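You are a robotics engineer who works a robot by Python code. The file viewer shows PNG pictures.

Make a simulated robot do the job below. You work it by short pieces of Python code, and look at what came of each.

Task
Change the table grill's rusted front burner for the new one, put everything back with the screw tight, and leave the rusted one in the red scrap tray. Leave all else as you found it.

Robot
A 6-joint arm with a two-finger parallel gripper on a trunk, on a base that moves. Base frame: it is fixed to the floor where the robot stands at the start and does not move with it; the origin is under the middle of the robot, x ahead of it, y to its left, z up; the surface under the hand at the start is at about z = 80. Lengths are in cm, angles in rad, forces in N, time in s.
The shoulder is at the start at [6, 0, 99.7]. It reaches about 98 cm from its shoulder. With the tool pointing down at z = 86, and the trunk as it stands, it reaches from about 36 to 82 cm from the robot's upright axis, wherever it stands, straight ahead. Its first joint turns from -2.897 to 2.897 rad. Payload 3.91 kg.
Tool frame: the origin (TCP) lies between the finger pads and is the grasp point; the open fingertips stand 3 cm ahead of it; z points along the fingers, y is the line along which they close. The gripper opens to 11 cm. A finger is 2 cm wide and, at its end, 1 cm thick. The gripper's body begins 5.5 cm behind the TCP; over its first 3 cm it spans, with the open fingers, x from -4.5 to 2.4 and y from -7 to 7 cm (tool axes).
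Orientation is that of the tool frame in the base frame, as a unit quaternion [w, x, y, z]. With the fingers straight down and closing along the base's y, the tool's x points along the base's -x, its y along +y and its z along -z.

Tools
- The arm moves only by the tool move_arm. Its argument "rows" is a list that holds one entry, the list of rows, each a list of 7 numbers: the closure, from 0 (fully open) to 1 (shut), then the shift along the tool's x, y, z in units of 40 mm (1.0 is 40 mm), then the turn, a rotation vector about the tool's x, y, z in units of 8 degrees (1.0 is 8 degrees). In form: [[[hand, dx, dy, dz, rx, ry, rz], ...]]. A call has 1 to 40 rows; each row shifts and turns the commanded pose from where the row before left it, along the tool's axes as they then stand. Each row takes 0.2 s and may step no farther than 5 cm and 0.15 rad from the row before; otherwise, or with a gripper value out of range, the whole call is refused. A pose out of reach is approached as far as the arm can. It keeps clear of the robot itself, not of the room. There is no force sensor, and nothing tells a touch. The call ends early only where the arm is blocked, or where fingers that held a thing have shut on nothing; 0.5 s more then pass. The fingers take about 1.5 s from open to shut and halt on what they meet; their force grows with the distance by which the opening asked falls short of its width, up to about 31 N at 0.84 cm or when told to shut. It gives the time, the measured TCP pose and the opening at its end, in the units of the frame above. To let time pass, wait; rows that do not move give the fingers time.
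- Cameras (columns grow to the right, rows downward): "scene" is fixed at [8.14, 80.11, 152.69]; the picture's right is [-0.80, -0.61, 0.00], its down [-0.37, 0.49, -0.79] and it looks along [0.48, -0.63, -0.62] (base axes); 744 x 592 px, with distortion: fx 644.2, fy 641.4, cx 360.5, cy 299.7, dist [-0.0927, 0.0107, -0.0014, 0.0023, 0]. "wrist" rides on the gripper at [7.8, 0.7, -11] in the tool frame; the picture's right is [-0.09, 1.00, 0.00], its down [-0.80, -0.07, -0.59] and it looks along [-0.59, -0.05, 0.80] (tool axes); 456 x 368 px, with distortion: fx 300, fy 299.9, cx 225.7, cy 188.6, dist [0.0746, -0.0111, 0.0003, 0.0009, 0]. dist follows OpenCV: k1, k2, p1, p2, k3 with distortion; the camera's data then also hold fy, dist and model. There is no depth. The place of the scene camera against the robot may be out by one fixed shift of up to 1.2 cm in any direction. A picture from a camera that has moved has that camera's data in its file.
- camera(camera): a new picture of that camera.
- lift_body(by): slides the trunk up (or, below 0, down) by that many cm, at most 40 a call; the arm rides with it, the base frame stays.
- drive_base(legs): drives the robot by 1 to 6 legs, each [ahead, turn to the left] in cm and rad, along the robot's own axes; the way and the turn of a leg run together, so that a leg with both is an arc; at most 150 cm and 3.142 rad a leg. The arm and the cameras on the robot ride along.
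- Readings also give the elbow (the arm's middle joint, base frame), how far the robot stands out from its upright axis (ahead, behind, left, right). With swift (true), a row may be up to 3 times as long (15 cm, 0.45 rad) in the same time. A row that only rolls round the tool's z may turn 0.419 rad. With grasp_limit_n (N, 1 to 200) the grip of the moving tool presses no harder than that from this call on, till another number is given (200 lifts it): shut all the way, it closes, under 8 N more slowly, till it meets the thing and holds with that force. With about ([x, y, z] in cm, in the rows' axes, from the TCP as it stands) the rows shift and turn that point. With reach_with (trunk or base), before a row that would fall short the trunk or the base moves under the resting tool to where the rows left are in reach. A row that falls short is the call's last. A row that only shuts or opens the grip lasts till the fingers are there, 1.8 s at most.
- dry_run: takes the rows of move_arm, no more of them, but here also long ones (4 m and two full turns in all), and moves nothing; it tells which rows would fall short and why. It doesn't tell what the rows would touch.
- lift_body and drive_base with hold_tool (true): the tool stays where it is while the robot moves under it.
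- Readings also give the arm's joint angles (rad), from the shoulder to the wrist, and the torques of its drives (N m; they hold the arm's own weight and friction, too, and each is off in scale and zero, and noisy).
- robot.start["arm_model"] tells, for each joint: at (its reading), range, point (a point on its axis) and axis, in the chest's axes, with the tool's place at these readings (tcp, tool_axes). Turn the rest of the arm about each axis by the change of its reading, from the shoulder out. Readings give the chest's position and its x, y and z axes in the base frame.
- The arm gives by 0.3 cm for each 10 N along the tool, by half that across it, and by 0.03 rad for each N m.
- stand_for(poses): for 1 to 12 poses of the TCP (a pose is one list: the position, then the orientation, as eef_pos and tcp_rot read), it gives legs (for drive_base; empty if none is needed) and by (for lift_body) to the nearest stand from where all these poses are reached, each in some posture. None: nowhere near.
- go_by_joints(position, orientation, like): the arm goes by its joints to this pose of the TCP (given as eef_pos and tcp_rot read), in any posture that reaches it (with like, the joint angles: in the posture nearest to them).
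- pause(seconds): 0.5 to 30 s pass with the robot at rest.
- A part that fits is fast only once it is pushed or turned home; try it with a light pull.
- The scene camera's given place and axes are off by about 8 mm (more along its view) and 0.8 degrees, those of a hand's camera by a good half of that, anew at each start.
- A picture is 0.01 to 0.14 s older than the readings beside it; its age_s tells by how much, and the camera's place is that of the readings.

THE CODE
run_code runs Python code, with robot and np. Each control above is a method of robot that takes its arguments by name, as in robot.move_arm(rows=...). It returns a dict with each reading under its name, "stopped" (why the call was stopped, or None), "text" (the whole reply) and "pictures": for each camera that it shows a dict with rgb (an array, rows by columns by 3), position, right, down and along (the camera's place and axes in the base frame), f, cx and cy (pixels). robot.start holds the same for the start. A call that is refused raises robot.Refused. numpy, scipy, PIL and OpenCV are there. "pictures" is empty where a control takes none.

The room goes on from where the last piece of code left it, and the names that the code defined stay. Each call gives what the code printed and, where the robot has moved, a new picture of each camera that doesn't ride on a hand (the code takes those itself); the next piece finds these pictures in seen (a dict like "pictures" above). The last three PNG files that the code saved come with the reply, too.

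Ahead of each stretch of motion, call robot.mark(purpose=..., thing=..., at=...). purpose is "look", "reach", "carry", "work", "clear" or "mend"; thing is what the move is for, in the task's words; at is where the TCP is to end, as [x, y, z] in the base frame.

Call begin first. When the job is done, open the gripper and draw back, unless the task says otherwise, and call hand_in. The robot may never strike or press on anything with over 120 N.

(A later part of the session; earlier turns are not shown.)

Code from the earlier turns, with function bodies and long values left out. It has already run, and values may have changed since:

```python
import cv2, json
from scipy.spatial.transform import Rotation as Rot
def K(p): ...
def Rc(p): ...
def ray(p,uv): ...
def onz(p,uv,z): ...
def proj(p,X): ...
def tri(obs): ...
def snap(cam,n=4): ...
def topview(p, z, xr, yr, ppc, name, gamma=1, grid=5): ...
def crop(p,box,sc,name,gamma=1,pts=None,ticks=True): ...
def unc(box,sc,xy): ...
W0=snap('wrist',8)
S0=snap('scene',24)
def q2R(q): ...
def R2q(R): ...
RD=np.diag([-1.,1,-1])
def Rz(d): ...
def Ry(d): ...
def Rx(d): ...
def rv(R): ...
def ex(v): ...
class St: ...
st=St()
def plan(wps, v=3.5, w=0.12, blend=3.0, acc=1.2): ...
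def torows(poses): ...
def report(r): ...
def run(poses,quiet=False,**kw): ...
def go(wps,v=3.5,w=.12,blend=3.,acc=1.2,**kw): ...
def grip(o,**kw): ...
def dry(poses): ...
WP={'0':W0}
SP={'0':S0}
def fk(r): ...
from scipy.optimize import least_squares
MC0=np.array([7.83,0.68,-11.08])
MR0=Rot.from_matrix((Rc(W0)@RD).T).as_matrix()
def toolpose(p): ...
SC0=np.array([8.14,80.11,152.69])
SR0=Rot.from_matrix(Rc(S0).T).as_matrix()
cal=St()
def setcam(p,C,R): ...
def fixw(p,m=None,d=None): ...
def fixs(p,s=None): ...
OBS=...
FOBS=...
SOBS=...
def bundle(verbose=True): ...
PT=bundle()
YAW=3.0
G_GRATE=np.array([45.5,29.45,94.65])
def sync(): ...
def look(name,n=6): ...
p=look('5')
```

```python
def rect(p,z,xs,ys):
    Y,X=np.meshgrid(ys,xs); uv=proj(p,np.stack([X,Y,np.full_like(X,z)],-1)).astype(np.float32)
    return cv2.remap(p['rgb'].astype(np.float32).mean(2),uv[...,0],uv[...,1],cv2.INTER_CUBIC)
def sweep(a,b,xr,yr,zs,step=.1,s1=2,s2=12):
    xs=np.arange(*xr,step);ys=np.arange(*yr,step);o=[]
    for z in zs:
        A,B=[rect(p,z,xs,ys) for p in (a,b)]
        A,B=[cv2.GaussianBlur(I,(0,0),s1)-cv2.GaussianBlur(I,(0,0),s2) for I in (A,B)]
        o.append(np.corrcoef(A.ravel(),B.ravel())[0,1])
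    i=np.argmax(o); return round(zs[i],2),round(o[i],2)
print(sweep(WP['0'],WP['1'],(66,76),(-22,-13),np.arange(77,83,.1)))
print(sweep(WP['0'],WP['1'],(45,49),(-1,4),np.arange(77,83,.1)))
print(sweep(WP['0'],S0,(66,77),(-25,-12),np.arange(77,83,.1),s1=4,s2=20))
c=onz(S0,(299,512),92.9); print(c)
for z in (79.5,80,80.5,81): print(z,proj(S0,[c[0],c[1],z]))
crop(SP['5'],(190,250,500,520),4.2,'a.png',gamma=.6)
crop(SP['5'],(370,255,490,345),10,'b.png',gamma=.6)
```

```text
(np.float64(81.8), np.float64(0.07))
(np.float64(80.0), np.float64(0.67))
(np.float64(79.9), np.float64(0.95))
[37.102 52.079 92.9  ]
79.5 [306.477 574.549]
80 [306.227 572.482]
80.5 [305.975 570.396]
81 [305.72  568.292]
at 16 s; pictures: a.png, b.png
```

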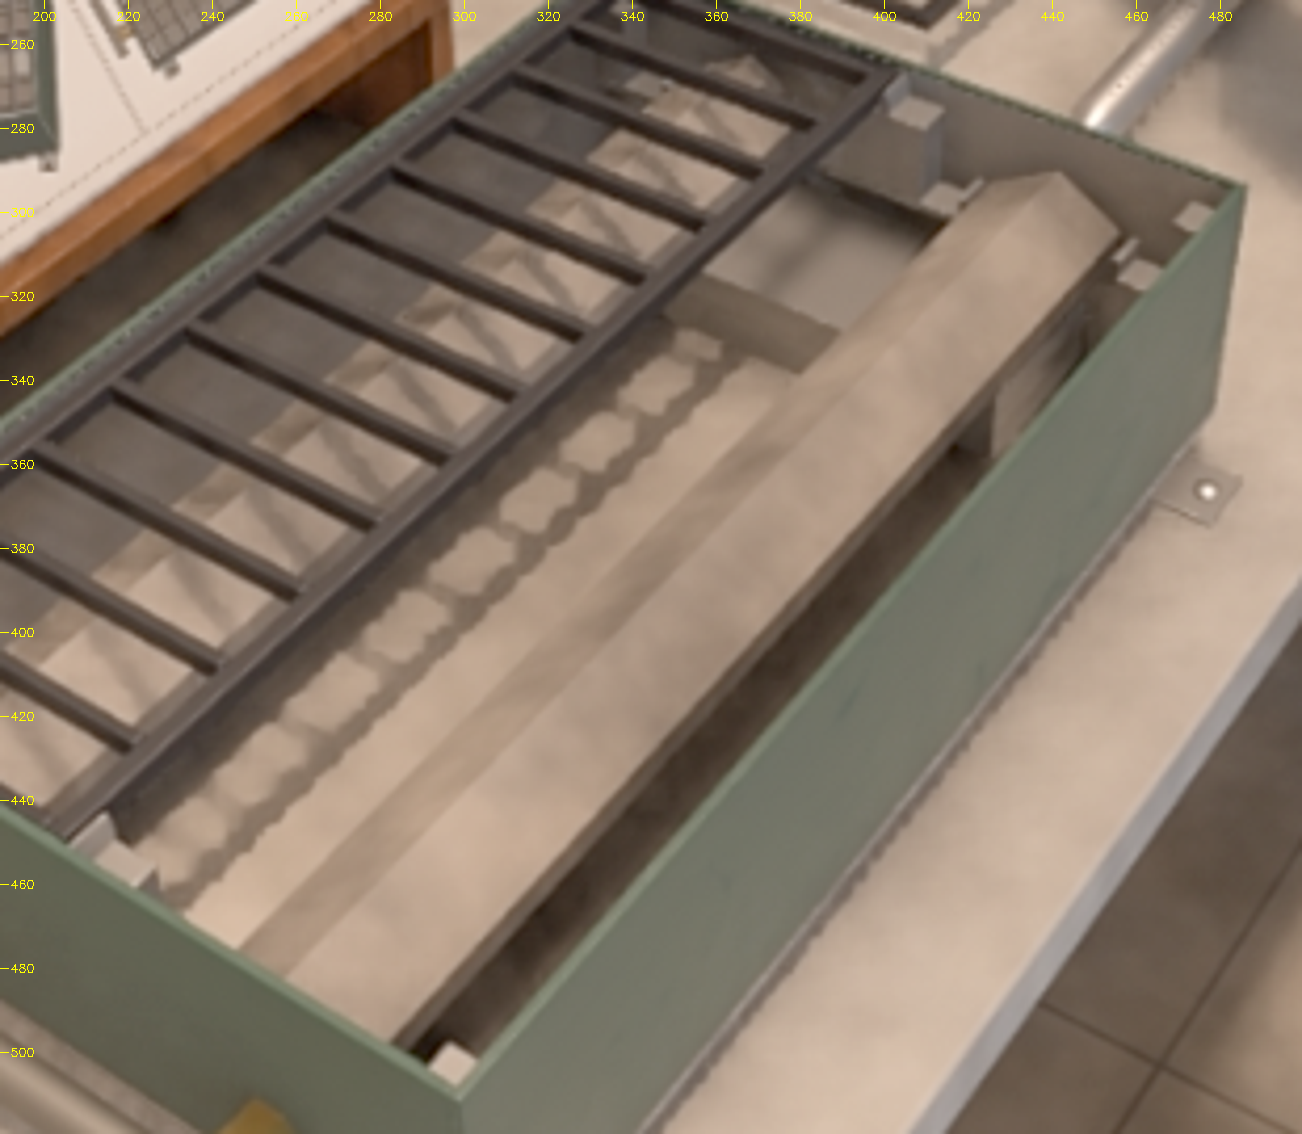

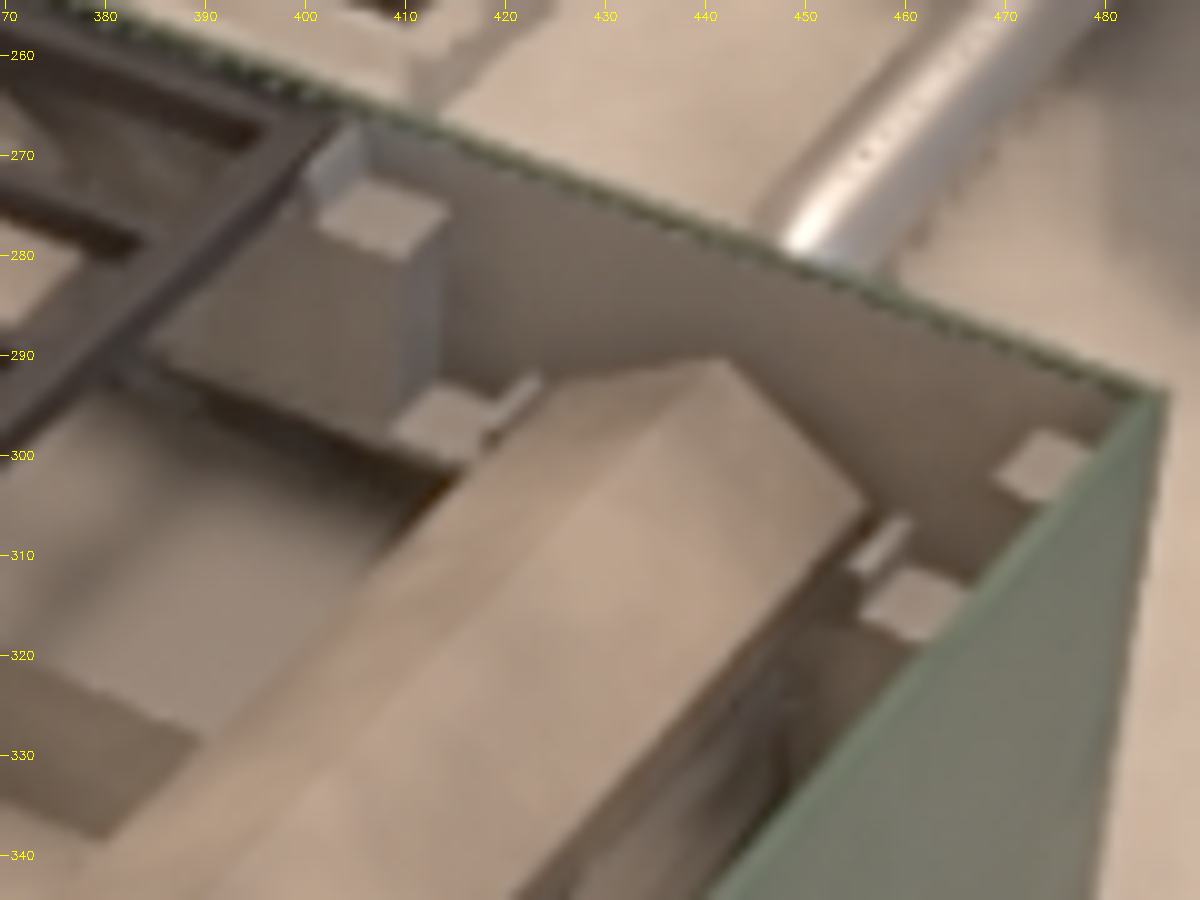

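```python
go([((69,-29,83.1),None,0)],v=1.5,acc=.4)
p=look('6'); GRATE_DOWN=p['T']
robot.mark(purpose='clear',thing='front grate',at=[69,-29,90])
grip(2.2)
p=look('6o'); crop(p,None,2,'a.png',gamma=.7)
GO=np.array([45.5,29.45,0]); GR=Rz(3.0)
def g2w(v): return np.array(v,float)@GR.T+GO
def w2g(v): return (np.array(v,float)-GO)@GR
def tri2(obs):
    A=[];b=[]
    for p,uv in obs:
        o=w2g(p['position']); d=ray(p,uv)@GR; n=np.array([d[2],-d[0]]); n/=np.linalg.norm(n); A.append(n); b.append(n@o[[0,2]])
    x=np.linalg.lstsq(np.array(A),np.array(b),rcond=None)[0]; return x.round(2),(np.array(A)@x-b).round(2)
S=SP['5']
print('ridge',tri2([(WP['3'],(238,138)),(WP['4'],(260,106)),(WP['2'],(250,74.5)),(S,(442,290.3)),(S,(258,482))]))
print('front shoulder',tri2([(WP['3'],(260,72)),(WP['4'],(260,50)),(WP['2'],(250,25.5)),(S,(456,304.7)),(S,(283,497))]))
print('front low',tri2([(WP['3'],(260,66)),(WP['4'],(260,46.5)),(S,(455.5,308)),(S,(287,499.5))]))
print('rear shoulder',tri2([(WP['3'],(238,167)),(WP['4'],(270,127.5)),(WP['2'],(250,102.5)),(S,(423.5,293)),(S,(246,475))]))
print(w2g(onz(S,(442,290.3),90.5)))
```

```text
t 17.3 pos [68.93, -29.0, 82.98] err [-0.07  0.   -0.12] rot err [-0.11 -0.    0.01] open 0.6 stopped None
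   q [0.431, 0.981, 0.0, 1.112, -0.002, 1.049, -0.485] tq [0.27, -35.51, 0.32, -13.36, -0.22, -0.03, -0.07]
6 tool [ 69.   -29.01  83.05] vs cmd [ 0.   -0.01 -0.05] [-0.07  0.09 -0.09]
t 18.7 pos [68.89, -28.98, 82.94] err [-0.11  0.02 -0.16] rot err [-0.11 -0.    0.01] open 2.19 stopped None
   q [0.431, 0.984, 0.0, 1.108, -0.002, 1.051, -0.483] tq [-0.1, -27.18, 0.2, -9.31, -0.09, -0.1, -0.15]
6o tool [ 68.96 -28.97  82.99] vs cmd [-0.04  0.03 -0.11] [-0.07  0.09 -0.09]
ridge (array([ 0.24, 90.56]), array([-0.08,  0.02,  0.  , -0.01,  0.07]))
front shoulder (array([-2.76, 89.33]), array([-0.03, -0.04,  0.05,  0.03, -0.01]))
front low (array([-2.88, 88.66]), array([-0.02,  0.02,  0.14, -0.14]))
rear shoulder (array([ 2.41, 90.06]), array([-0.08, -0.28,  0.13,  0.2 ,  0.03]))
[  0.267 -23.244  90.5  ]
at 19 s; pictures: scene, a.png
```

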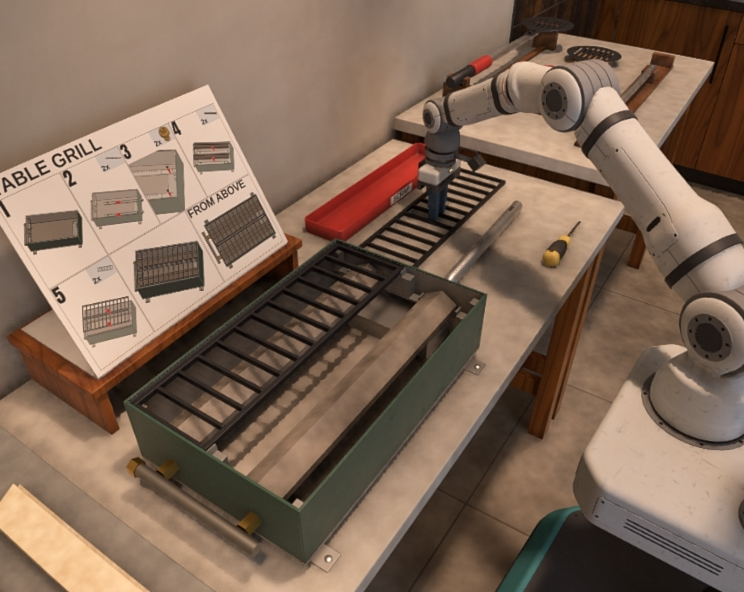

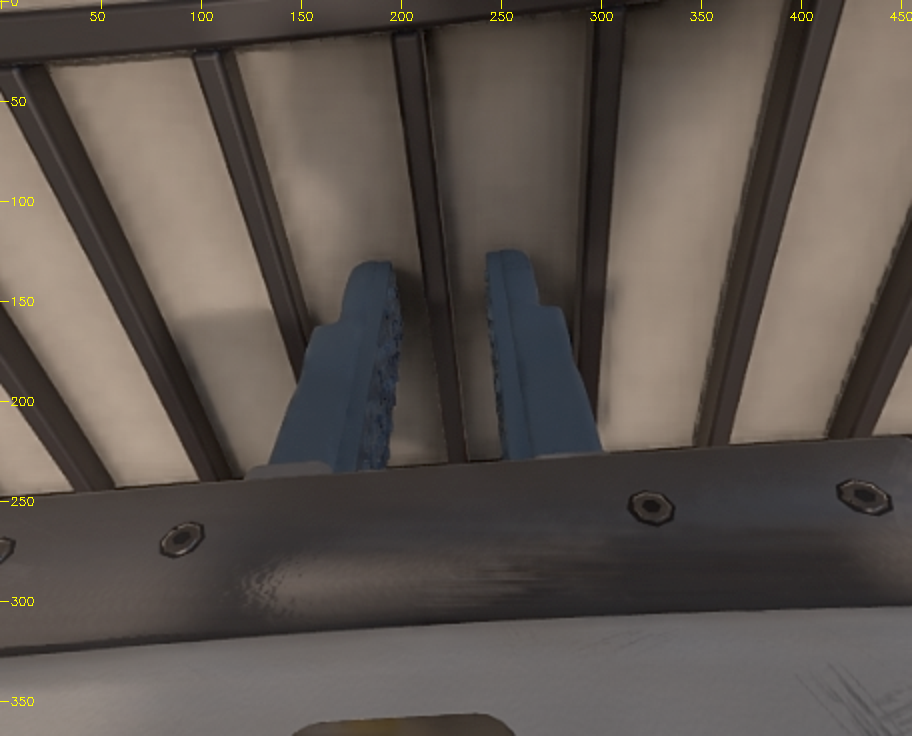

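```python
R93=Rz(93)@RD
robot.mark(purpose='reach',thing='front heat tent',at=list(g2w((0.1,0,90.7))))
go([((69,-29,87),None,2.2),((66,-20,100),Rz(20)@RD,4),(g2w((0.1,0,101)),R93,8)],v=4,w=.14,blend=4,acc=1)
p=look('7'); crop(p,None,2.8,'a.png',gamma=.7)
topview(p,89,(35,60),(18,55),30,'b.png',gamma=.7)
```

```text
t 23.7 pos [45.63, 29.45, 100.77] err [ 0.03 -0.01 -0.23] rot err [0.   0.   0.08] open 7.88 stopped None
   q [-0.639, 0.302, 0.0, 1.799, 0.0, 1.04, -0.983] tq [0.26, -16.88, 0.21, -8.96, -0.14, -0.05, -0.13]
7 tool [ 45.6   29.44 100.78] vs cmd [-0.   -0.02 -0.22] [-0.03 -0.06 -0.03]
at 24 s; pictures: scene, a.png, b.png
```

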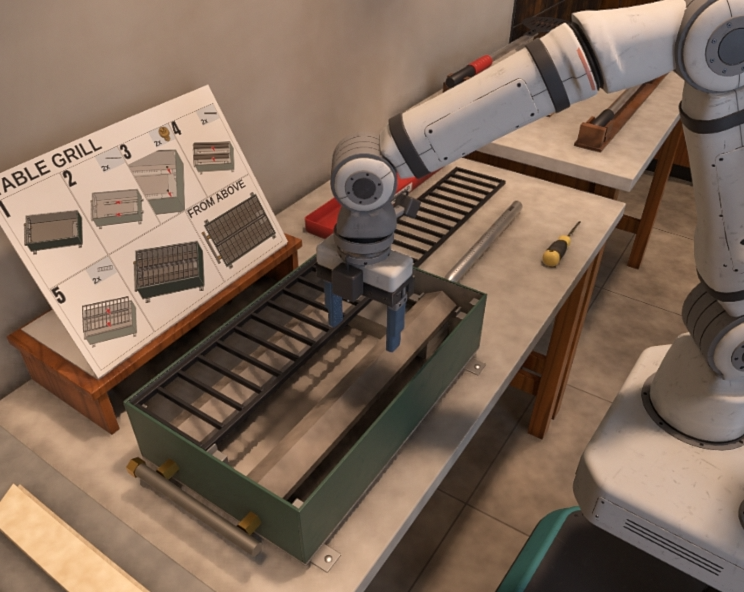

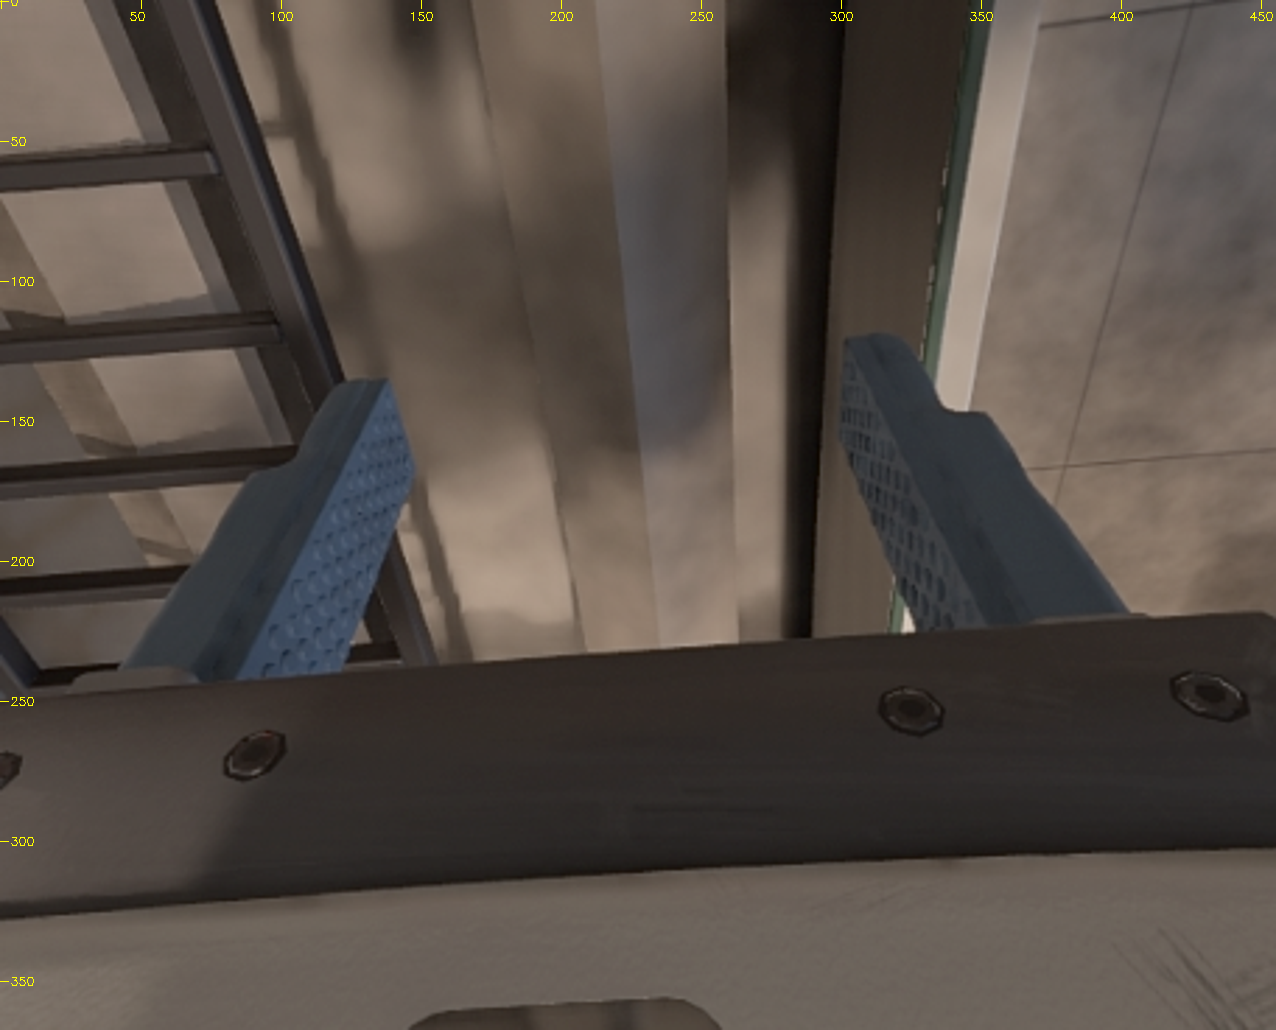

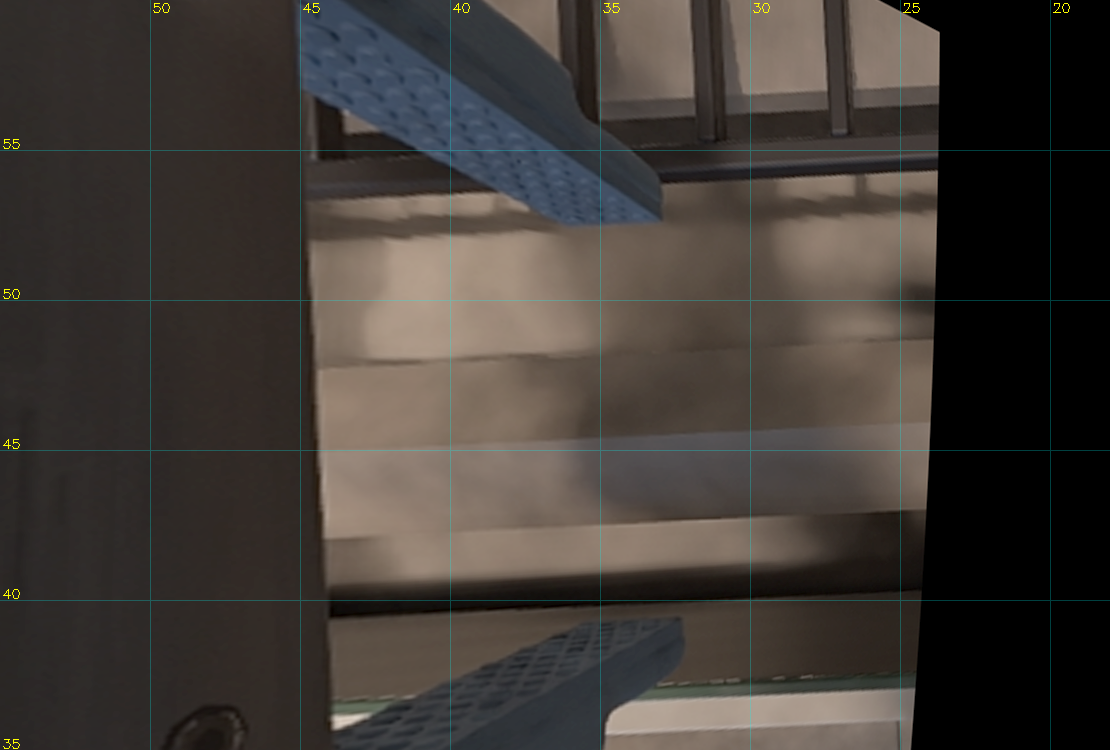

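```python
sync()
go([(g2w((0.1,-0.1,90.6)),R93,7.6)],v=2.5,acc=.7)
p=look('8')
grip(0,grasp_limit_n=25)
p=look('8g'); crop(p,None,2.8,'a.png',gamma=.7); TENT_HOME=p['T']
robot.mark(purpose='carry',thing='front heat tent',at=list(g2w((15.5,-1.95,95.3))))
go([(st.P+(0,0,7),None,0)],v=2,acc=.5)
p=look('9'); crop(p,None,2.8,'b.png',gamma=.7)
crop(SP['9'],(190,230,500,520),4,'c.png',gamma=.6)
```

```text
t 25.7 pos [45.46, 29.24, 90.74] err [-0.15 -0.12  0.14] rot err [-0.    0.16 -0.08] open 7.56 stopped None
   q [-0.637, 0.431, 0.0, 1.916, 0.0, 0.794, -0.984] tq [0.06, -18.29, 0.49, -7.86, -0.21, -0.05, -0.1]
8 tool [45.49 29.28 90.71] vs cmd [-0.11 -0.08  0.11] [ 0.02  0.07 -0.11]
t 26.9 pos [45.57, 29.31, 90.68] err [-0.04 -0.05  0.08] rot err [-0.    0.16  0.08] open 5.58 stopped None
   q [-0.637, 0.431, 0.0, 1.916, 0.0, 0.796, -0.984] tq [-0.14, -17.36, 0.02, -7.28, -0.35, 0.32, -0.01]
8g tool [45.54 29.28 90.7 ] vs cmd [-0.07 -0.07  0.1 ] [-0.04  0.09 -0.07]
t 28.8 pos [45.77, 29.35, 97.73] err [ 0.16 -0.01  0.13] rot err [-0.08  0.08  0.08] open 5.58 stopped None
   q [-0.637, 0.335, 0.0, 1.843, 0.0, 0.965, -0.984] tq [0.45, -18.57, 0.35, -10.17, -0.09, 0.06, -0.13]
9 tool [45.67 29.31 97.69] vs cmd [ 0.07 -0.05  0.09] [-0.08  0.11 -0.06]
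at 29 s; pictures: scene, a.png, b.png, c.png
```

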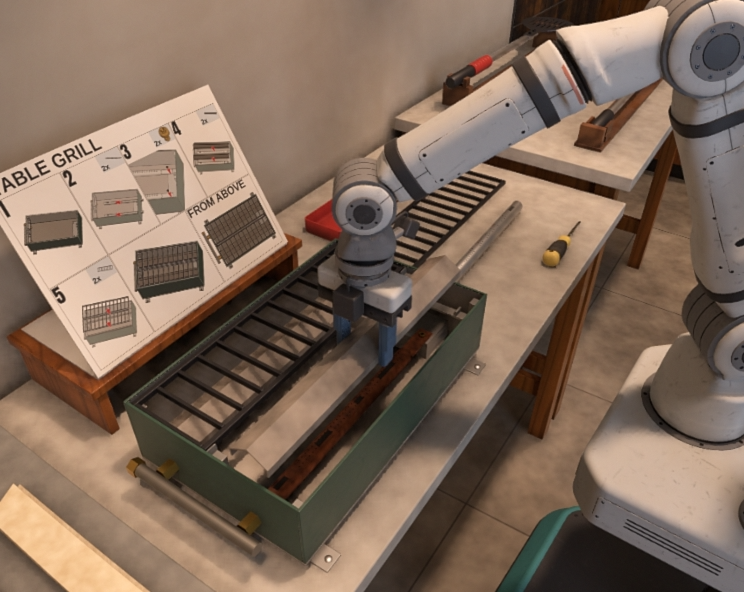

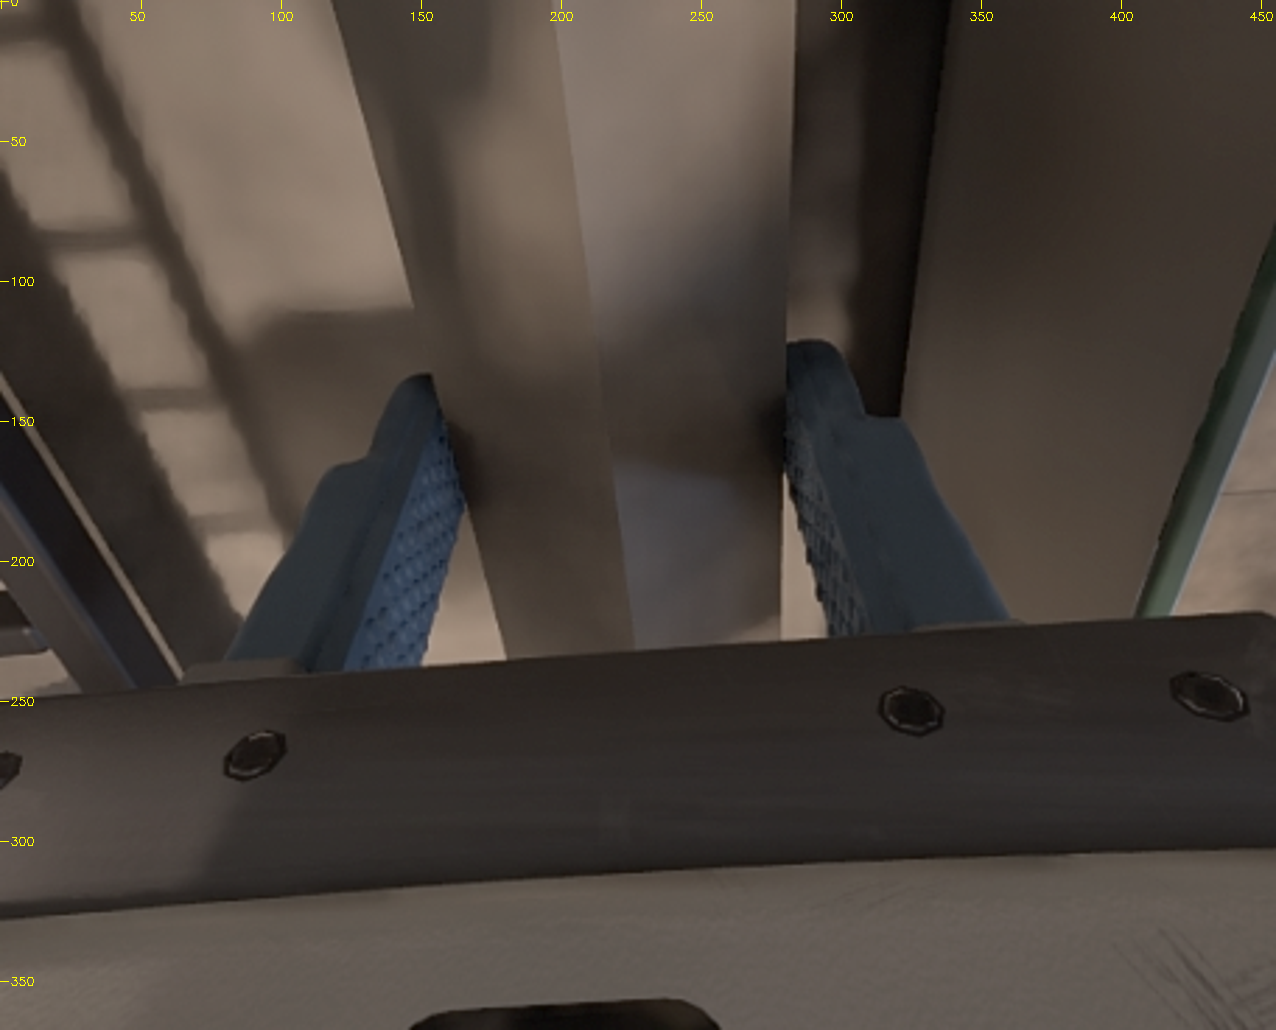

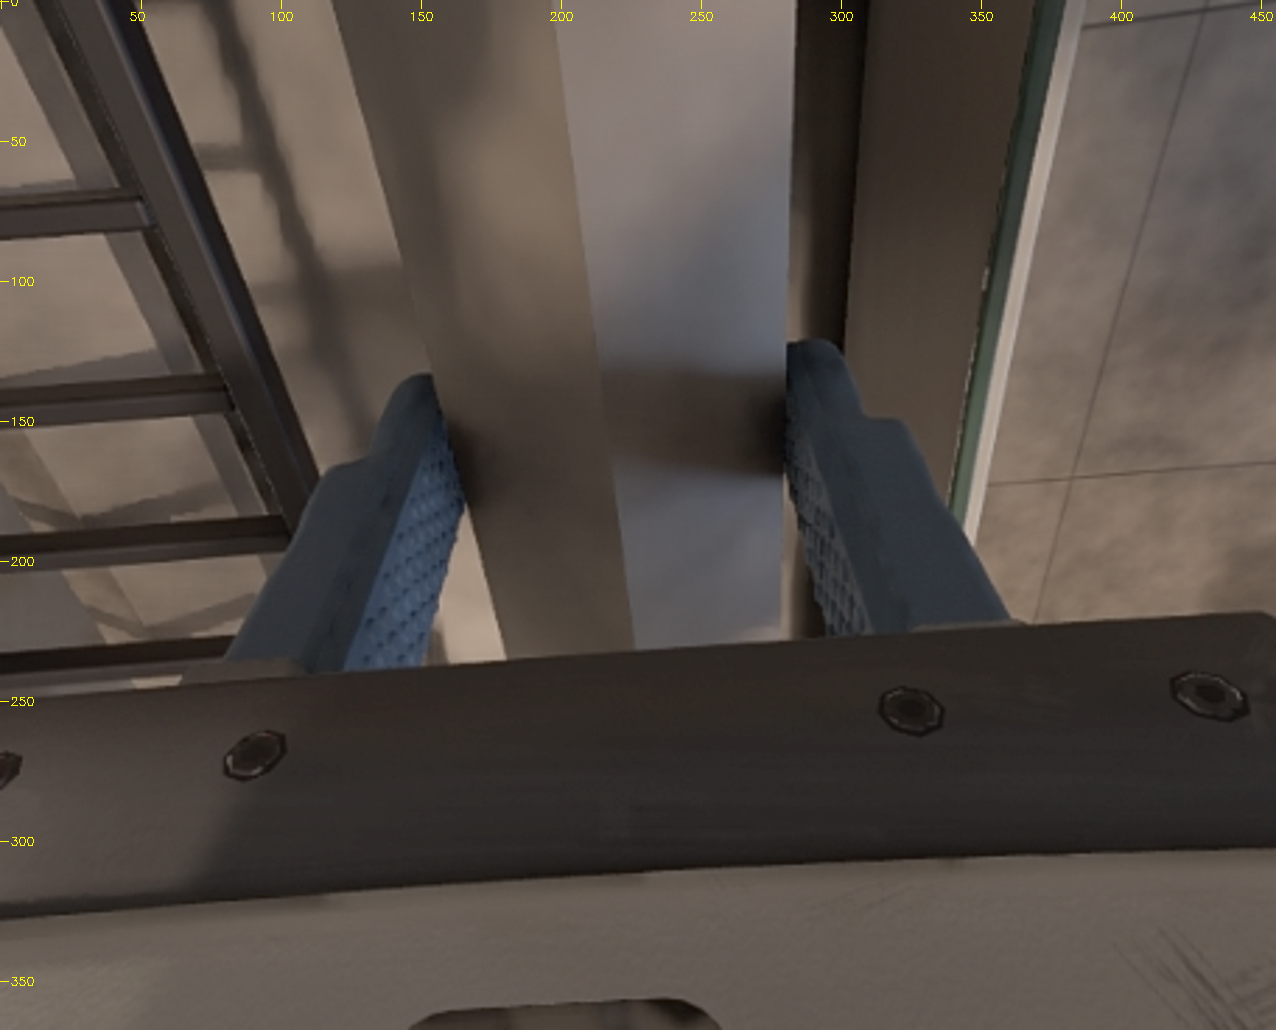

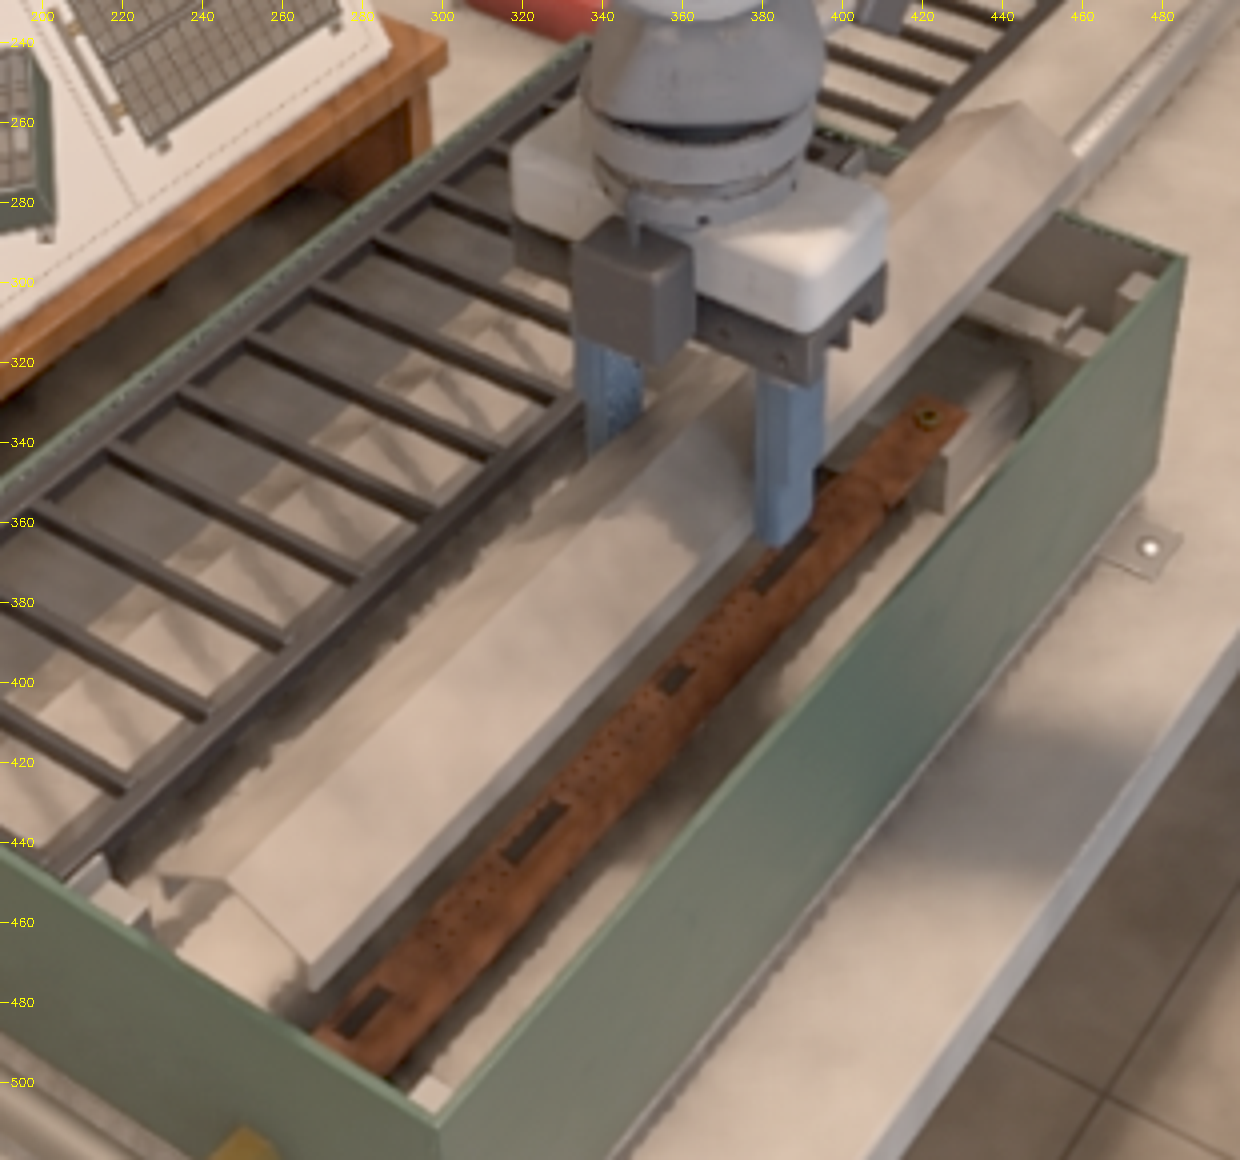

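```python
def ongx(p,uv,gx):
    o=w2g(p['position']); d=ray(p,uv)@GR; return o+d*np.expand_dims((gx-o[0])/d[...,0],-1)
S=SP['9']; tg=w2g(WP['9']['T'][0]); print(tg)
print(ongx(S,[(267,471.5),(267.5,477),(459,268.5),(458.7,273)],tg[0]-2.83))
print(ongx(S,[(246,448.5),(444,254.5)],tg[0]))
print('tip',ongx(S,[(378.5,364)],tg[0]-2.83))
print('screw',ongx(S,[(421,333.5)],0.1),'vent',ongx(S,[(280,482),(323,438),(358,399)],0.1))
crop(S,(220,430,320,510),10,'a.png',gamma=.7); crop(S,(370,290,480,380),10,'b.png',gamma=.7)
```

```text
[ 0.166 -0.15  97.686]
[[ -2.664  22.485  96.004]
 [ -2.664  22.541  95.087]
 [ -2.664 -22.268  96.512]
 [ -2.664 -22.345  95.625]]
[[  0.166  22.37   97.804]
 [  0.166 -22.541  97.862]]
tip [[-2.664  0.253 94.412]]
screw [[  0.1   -16.669  86.137]] vent [[ 0.1   18.106 87.003]
 [ 0.1    9.242 86.572]
 [ 0.1    1.025 86.792]]
at 29 s; pictures: a.png, b.png
```

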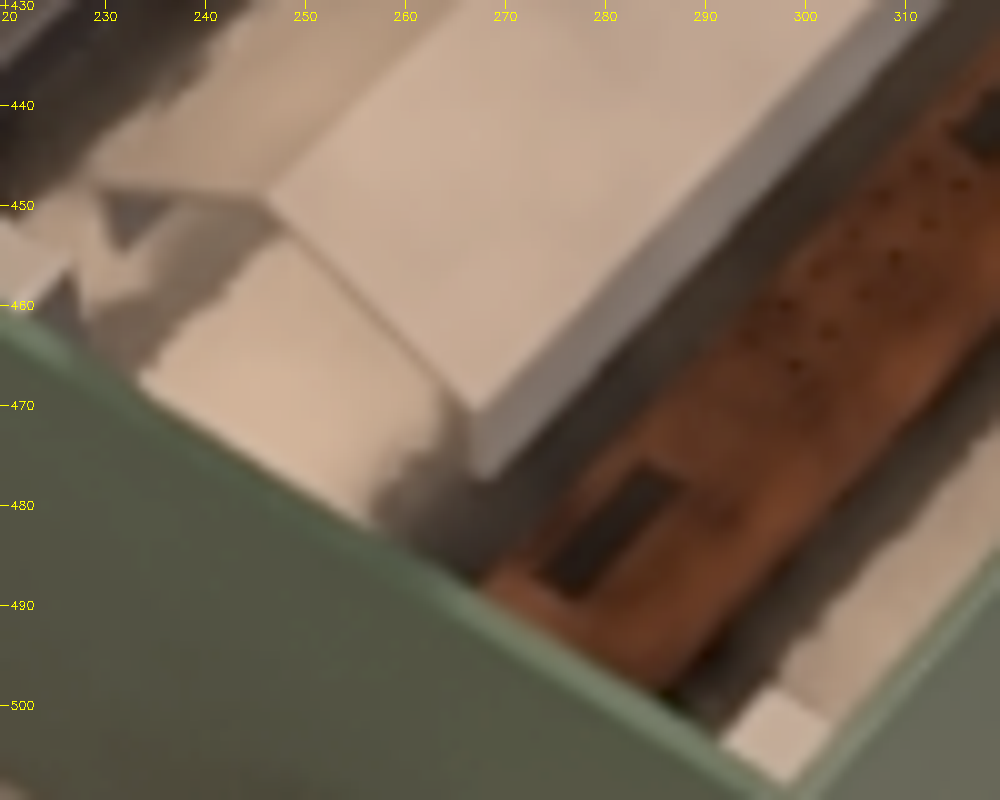

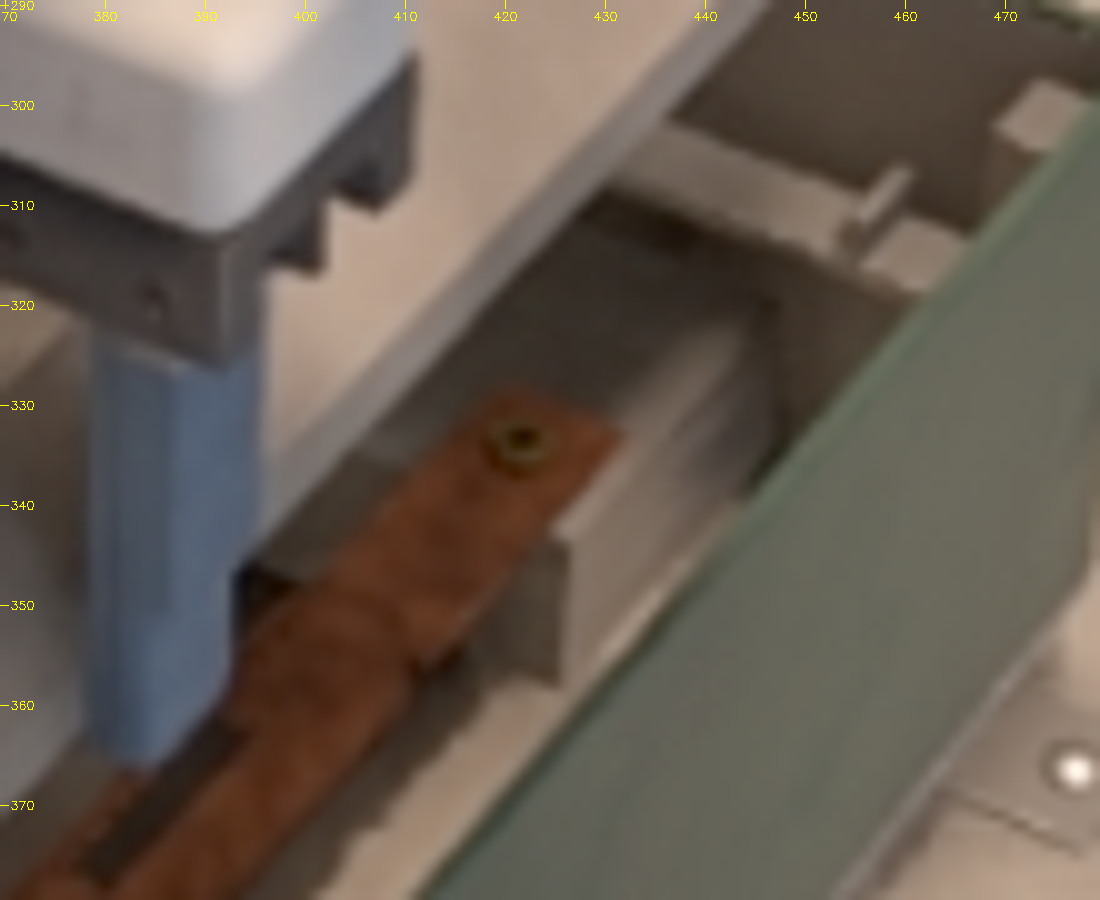

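```python
sync()
go([(g2w((14.8,-1.7,98)),R93,0),(g2w((14.8,-1.7,95.1)),R93,0,1.0)],v=3,acc=.6,blend=2)
p=look('10'); TENT_PARK=p['T']
robot.mark(purpose='clear',thing='front heat tent',at=list(g2w((14.8,-1.7,100))))
grip(7.6)
p=look('10o'); crop(p,None,2,'a.png',gamma=.7)
```

```text
t 31.4 pos [60.27, 28.59, 95.53] err [-0.1   0.06  0.43] rot err [-0.08 -0.08  0.16] open 5.58 stopped None
   q [-0.485, 0.635, 0.0, 1.414, -0.002, 1.093, -1.14] tq [-1.18, -19.94, 0.41, -6.19, 0.14, 0.22, -0.04]
10 tool [60.25 28.6  95.51] vs cmd [-0.12  0.07  0.41] [-0.1  -0.06  0.14]
t 32.2 pos [60.22, 28.65, 95.05] err [-0.15  0.12 -0.05] rot err [-0.08 -0.08  0.16] open 7.59 stopped None
   q [-0.487, 0.637, 0.0, 1.421, -0.002, 1.082, -1.138] tq [0.32, -23.76, 0.2, -8.95, -0.18, -0.02, -0.11]
10o tool [60.18 28.66 95.08] vs cmd [-0.19  0.14 -0.02] [-0.06 -0.09  0.15]
at 32 s; pictures: scene, a.png
```

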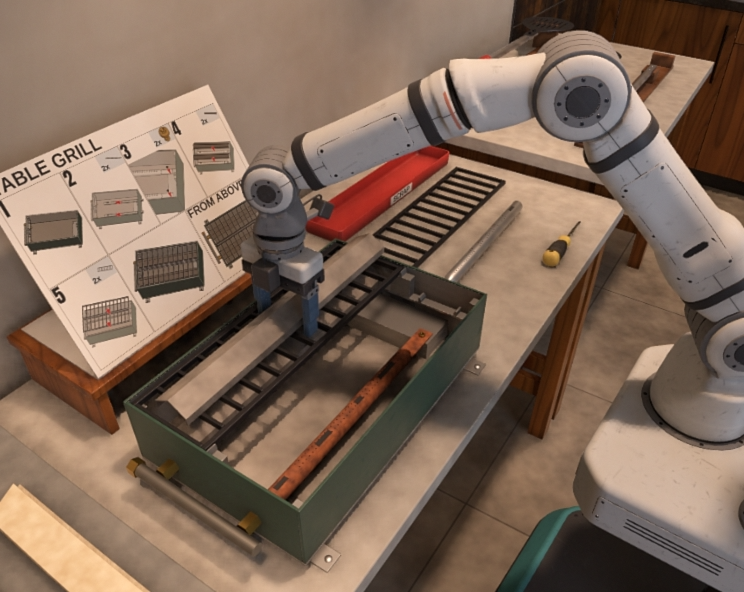

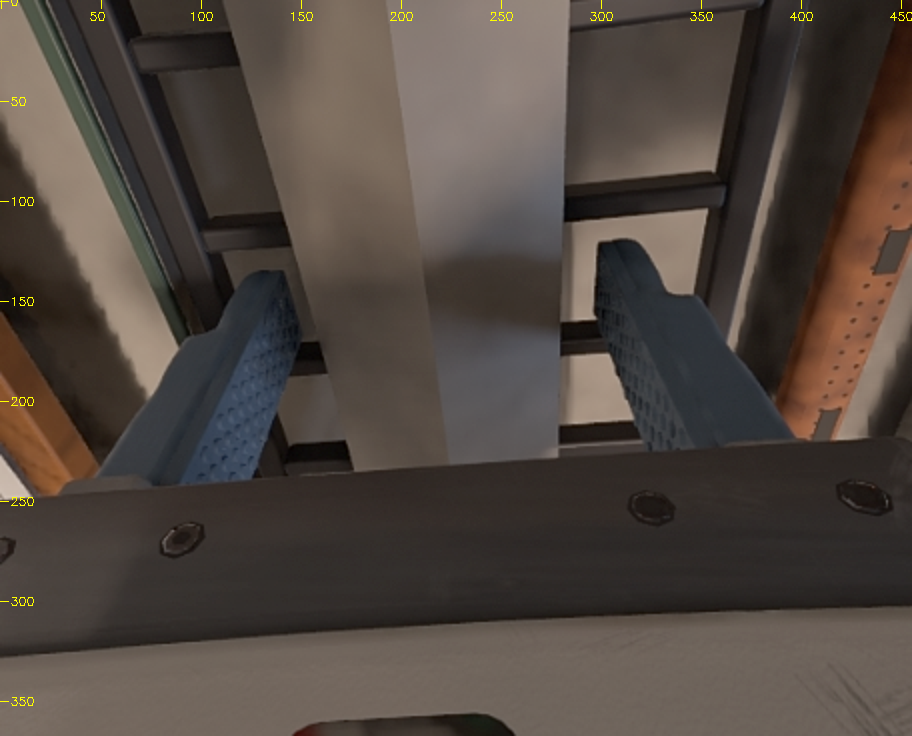

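```python
robot.mark(purpose='reach',thing='screwdriver',at=[41,-28,83])
go([(g2w((14.8,-1.7,101)),R93,7.6),(g2w((0.1,-16.7,100)),R93,6)],v=3.5,acc=.9,blend=2)
p=look('11',10); crop(p,None,2.8,'b.png',gamma=.7)
```

```text
t 35.2 pos [46.24, 12.71, 99.93] err [-0.23 -0.07 -0.07] rot err [ 0.17 -0.16  0.08] open 5.94 stopped None
   q [-0.305, 0.148, 0.0, 2.037, 0.002, 0.951, -1.321] tq [0.15, -12.93, 0.09, -9.5, -0.34, 0.05, -0.08]
11 tool [46.26 12.71 99.93] vs cmd [-0.21 -0.07 -0.07] [ 0.19 -0.24  0.05]
at 35 s; pictures: scene, b.png
```

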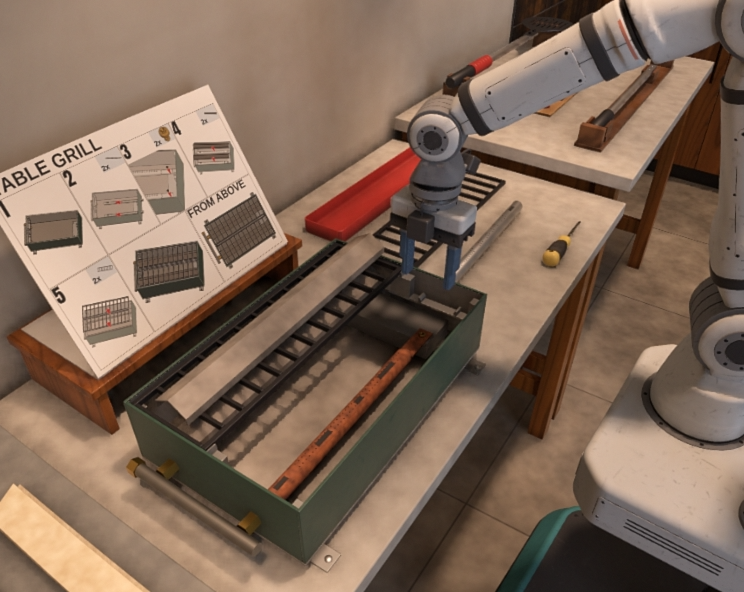

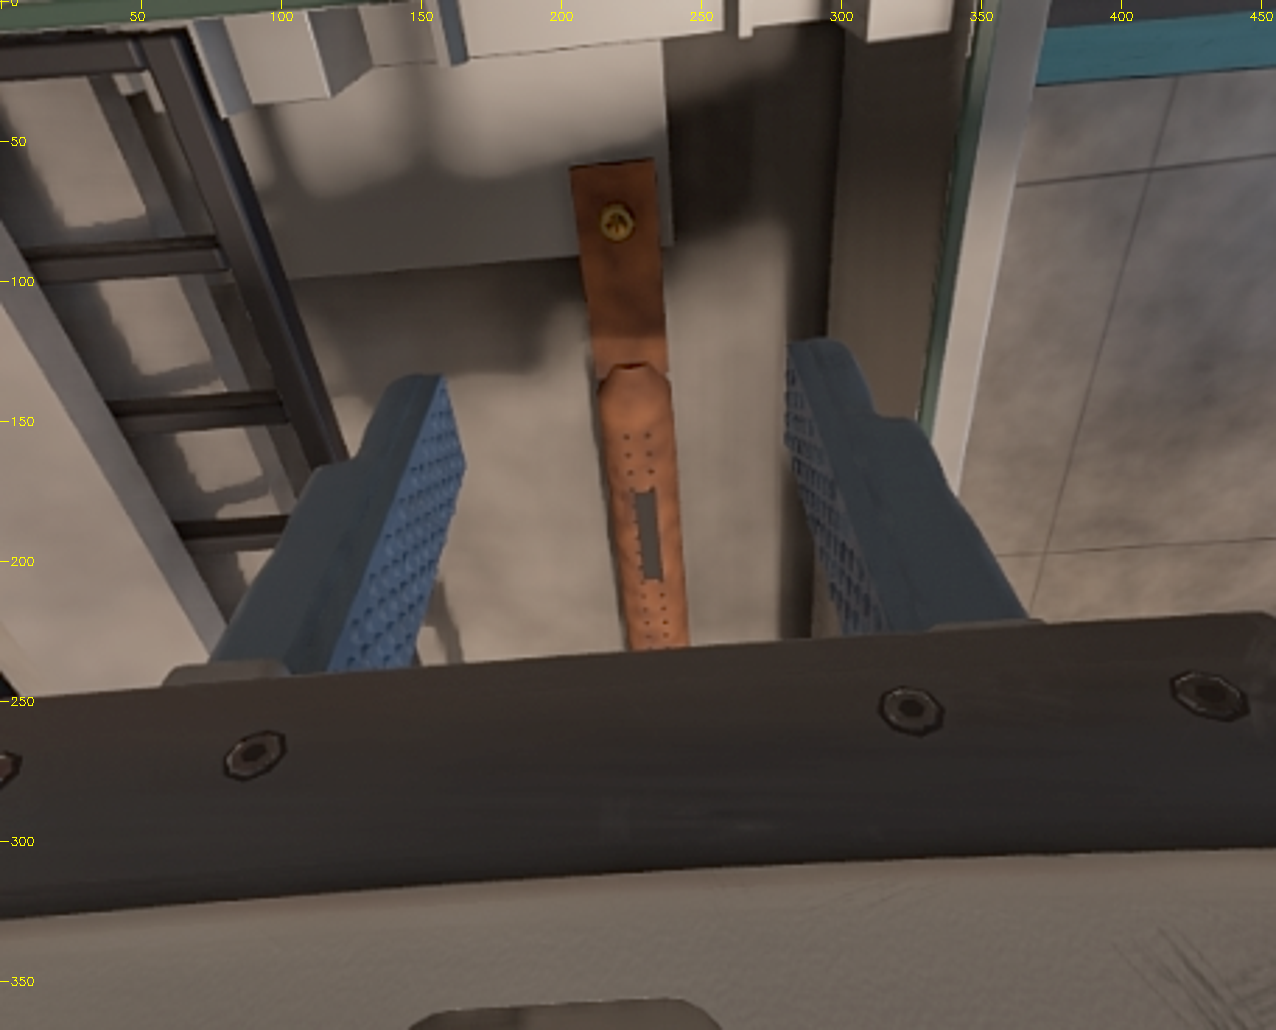

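```python
p=look('11',30)
crop(p,(190,45,255,115),16,'a.png',gamma=.6)
crop(p,(50,0,350,110),4.5,'b.png',gamma=.6)
crop(SP['10o'],(370,255,490,355),10,'c.png',gamma=.6)
```

```text
11 tool [46.26 12.71 99.93] vs cmd [-0.21 -0.07 -0.07] [ 0.19 -0.24  0.05]
at 35 s; pictures: a.png, b.png, c.png
```

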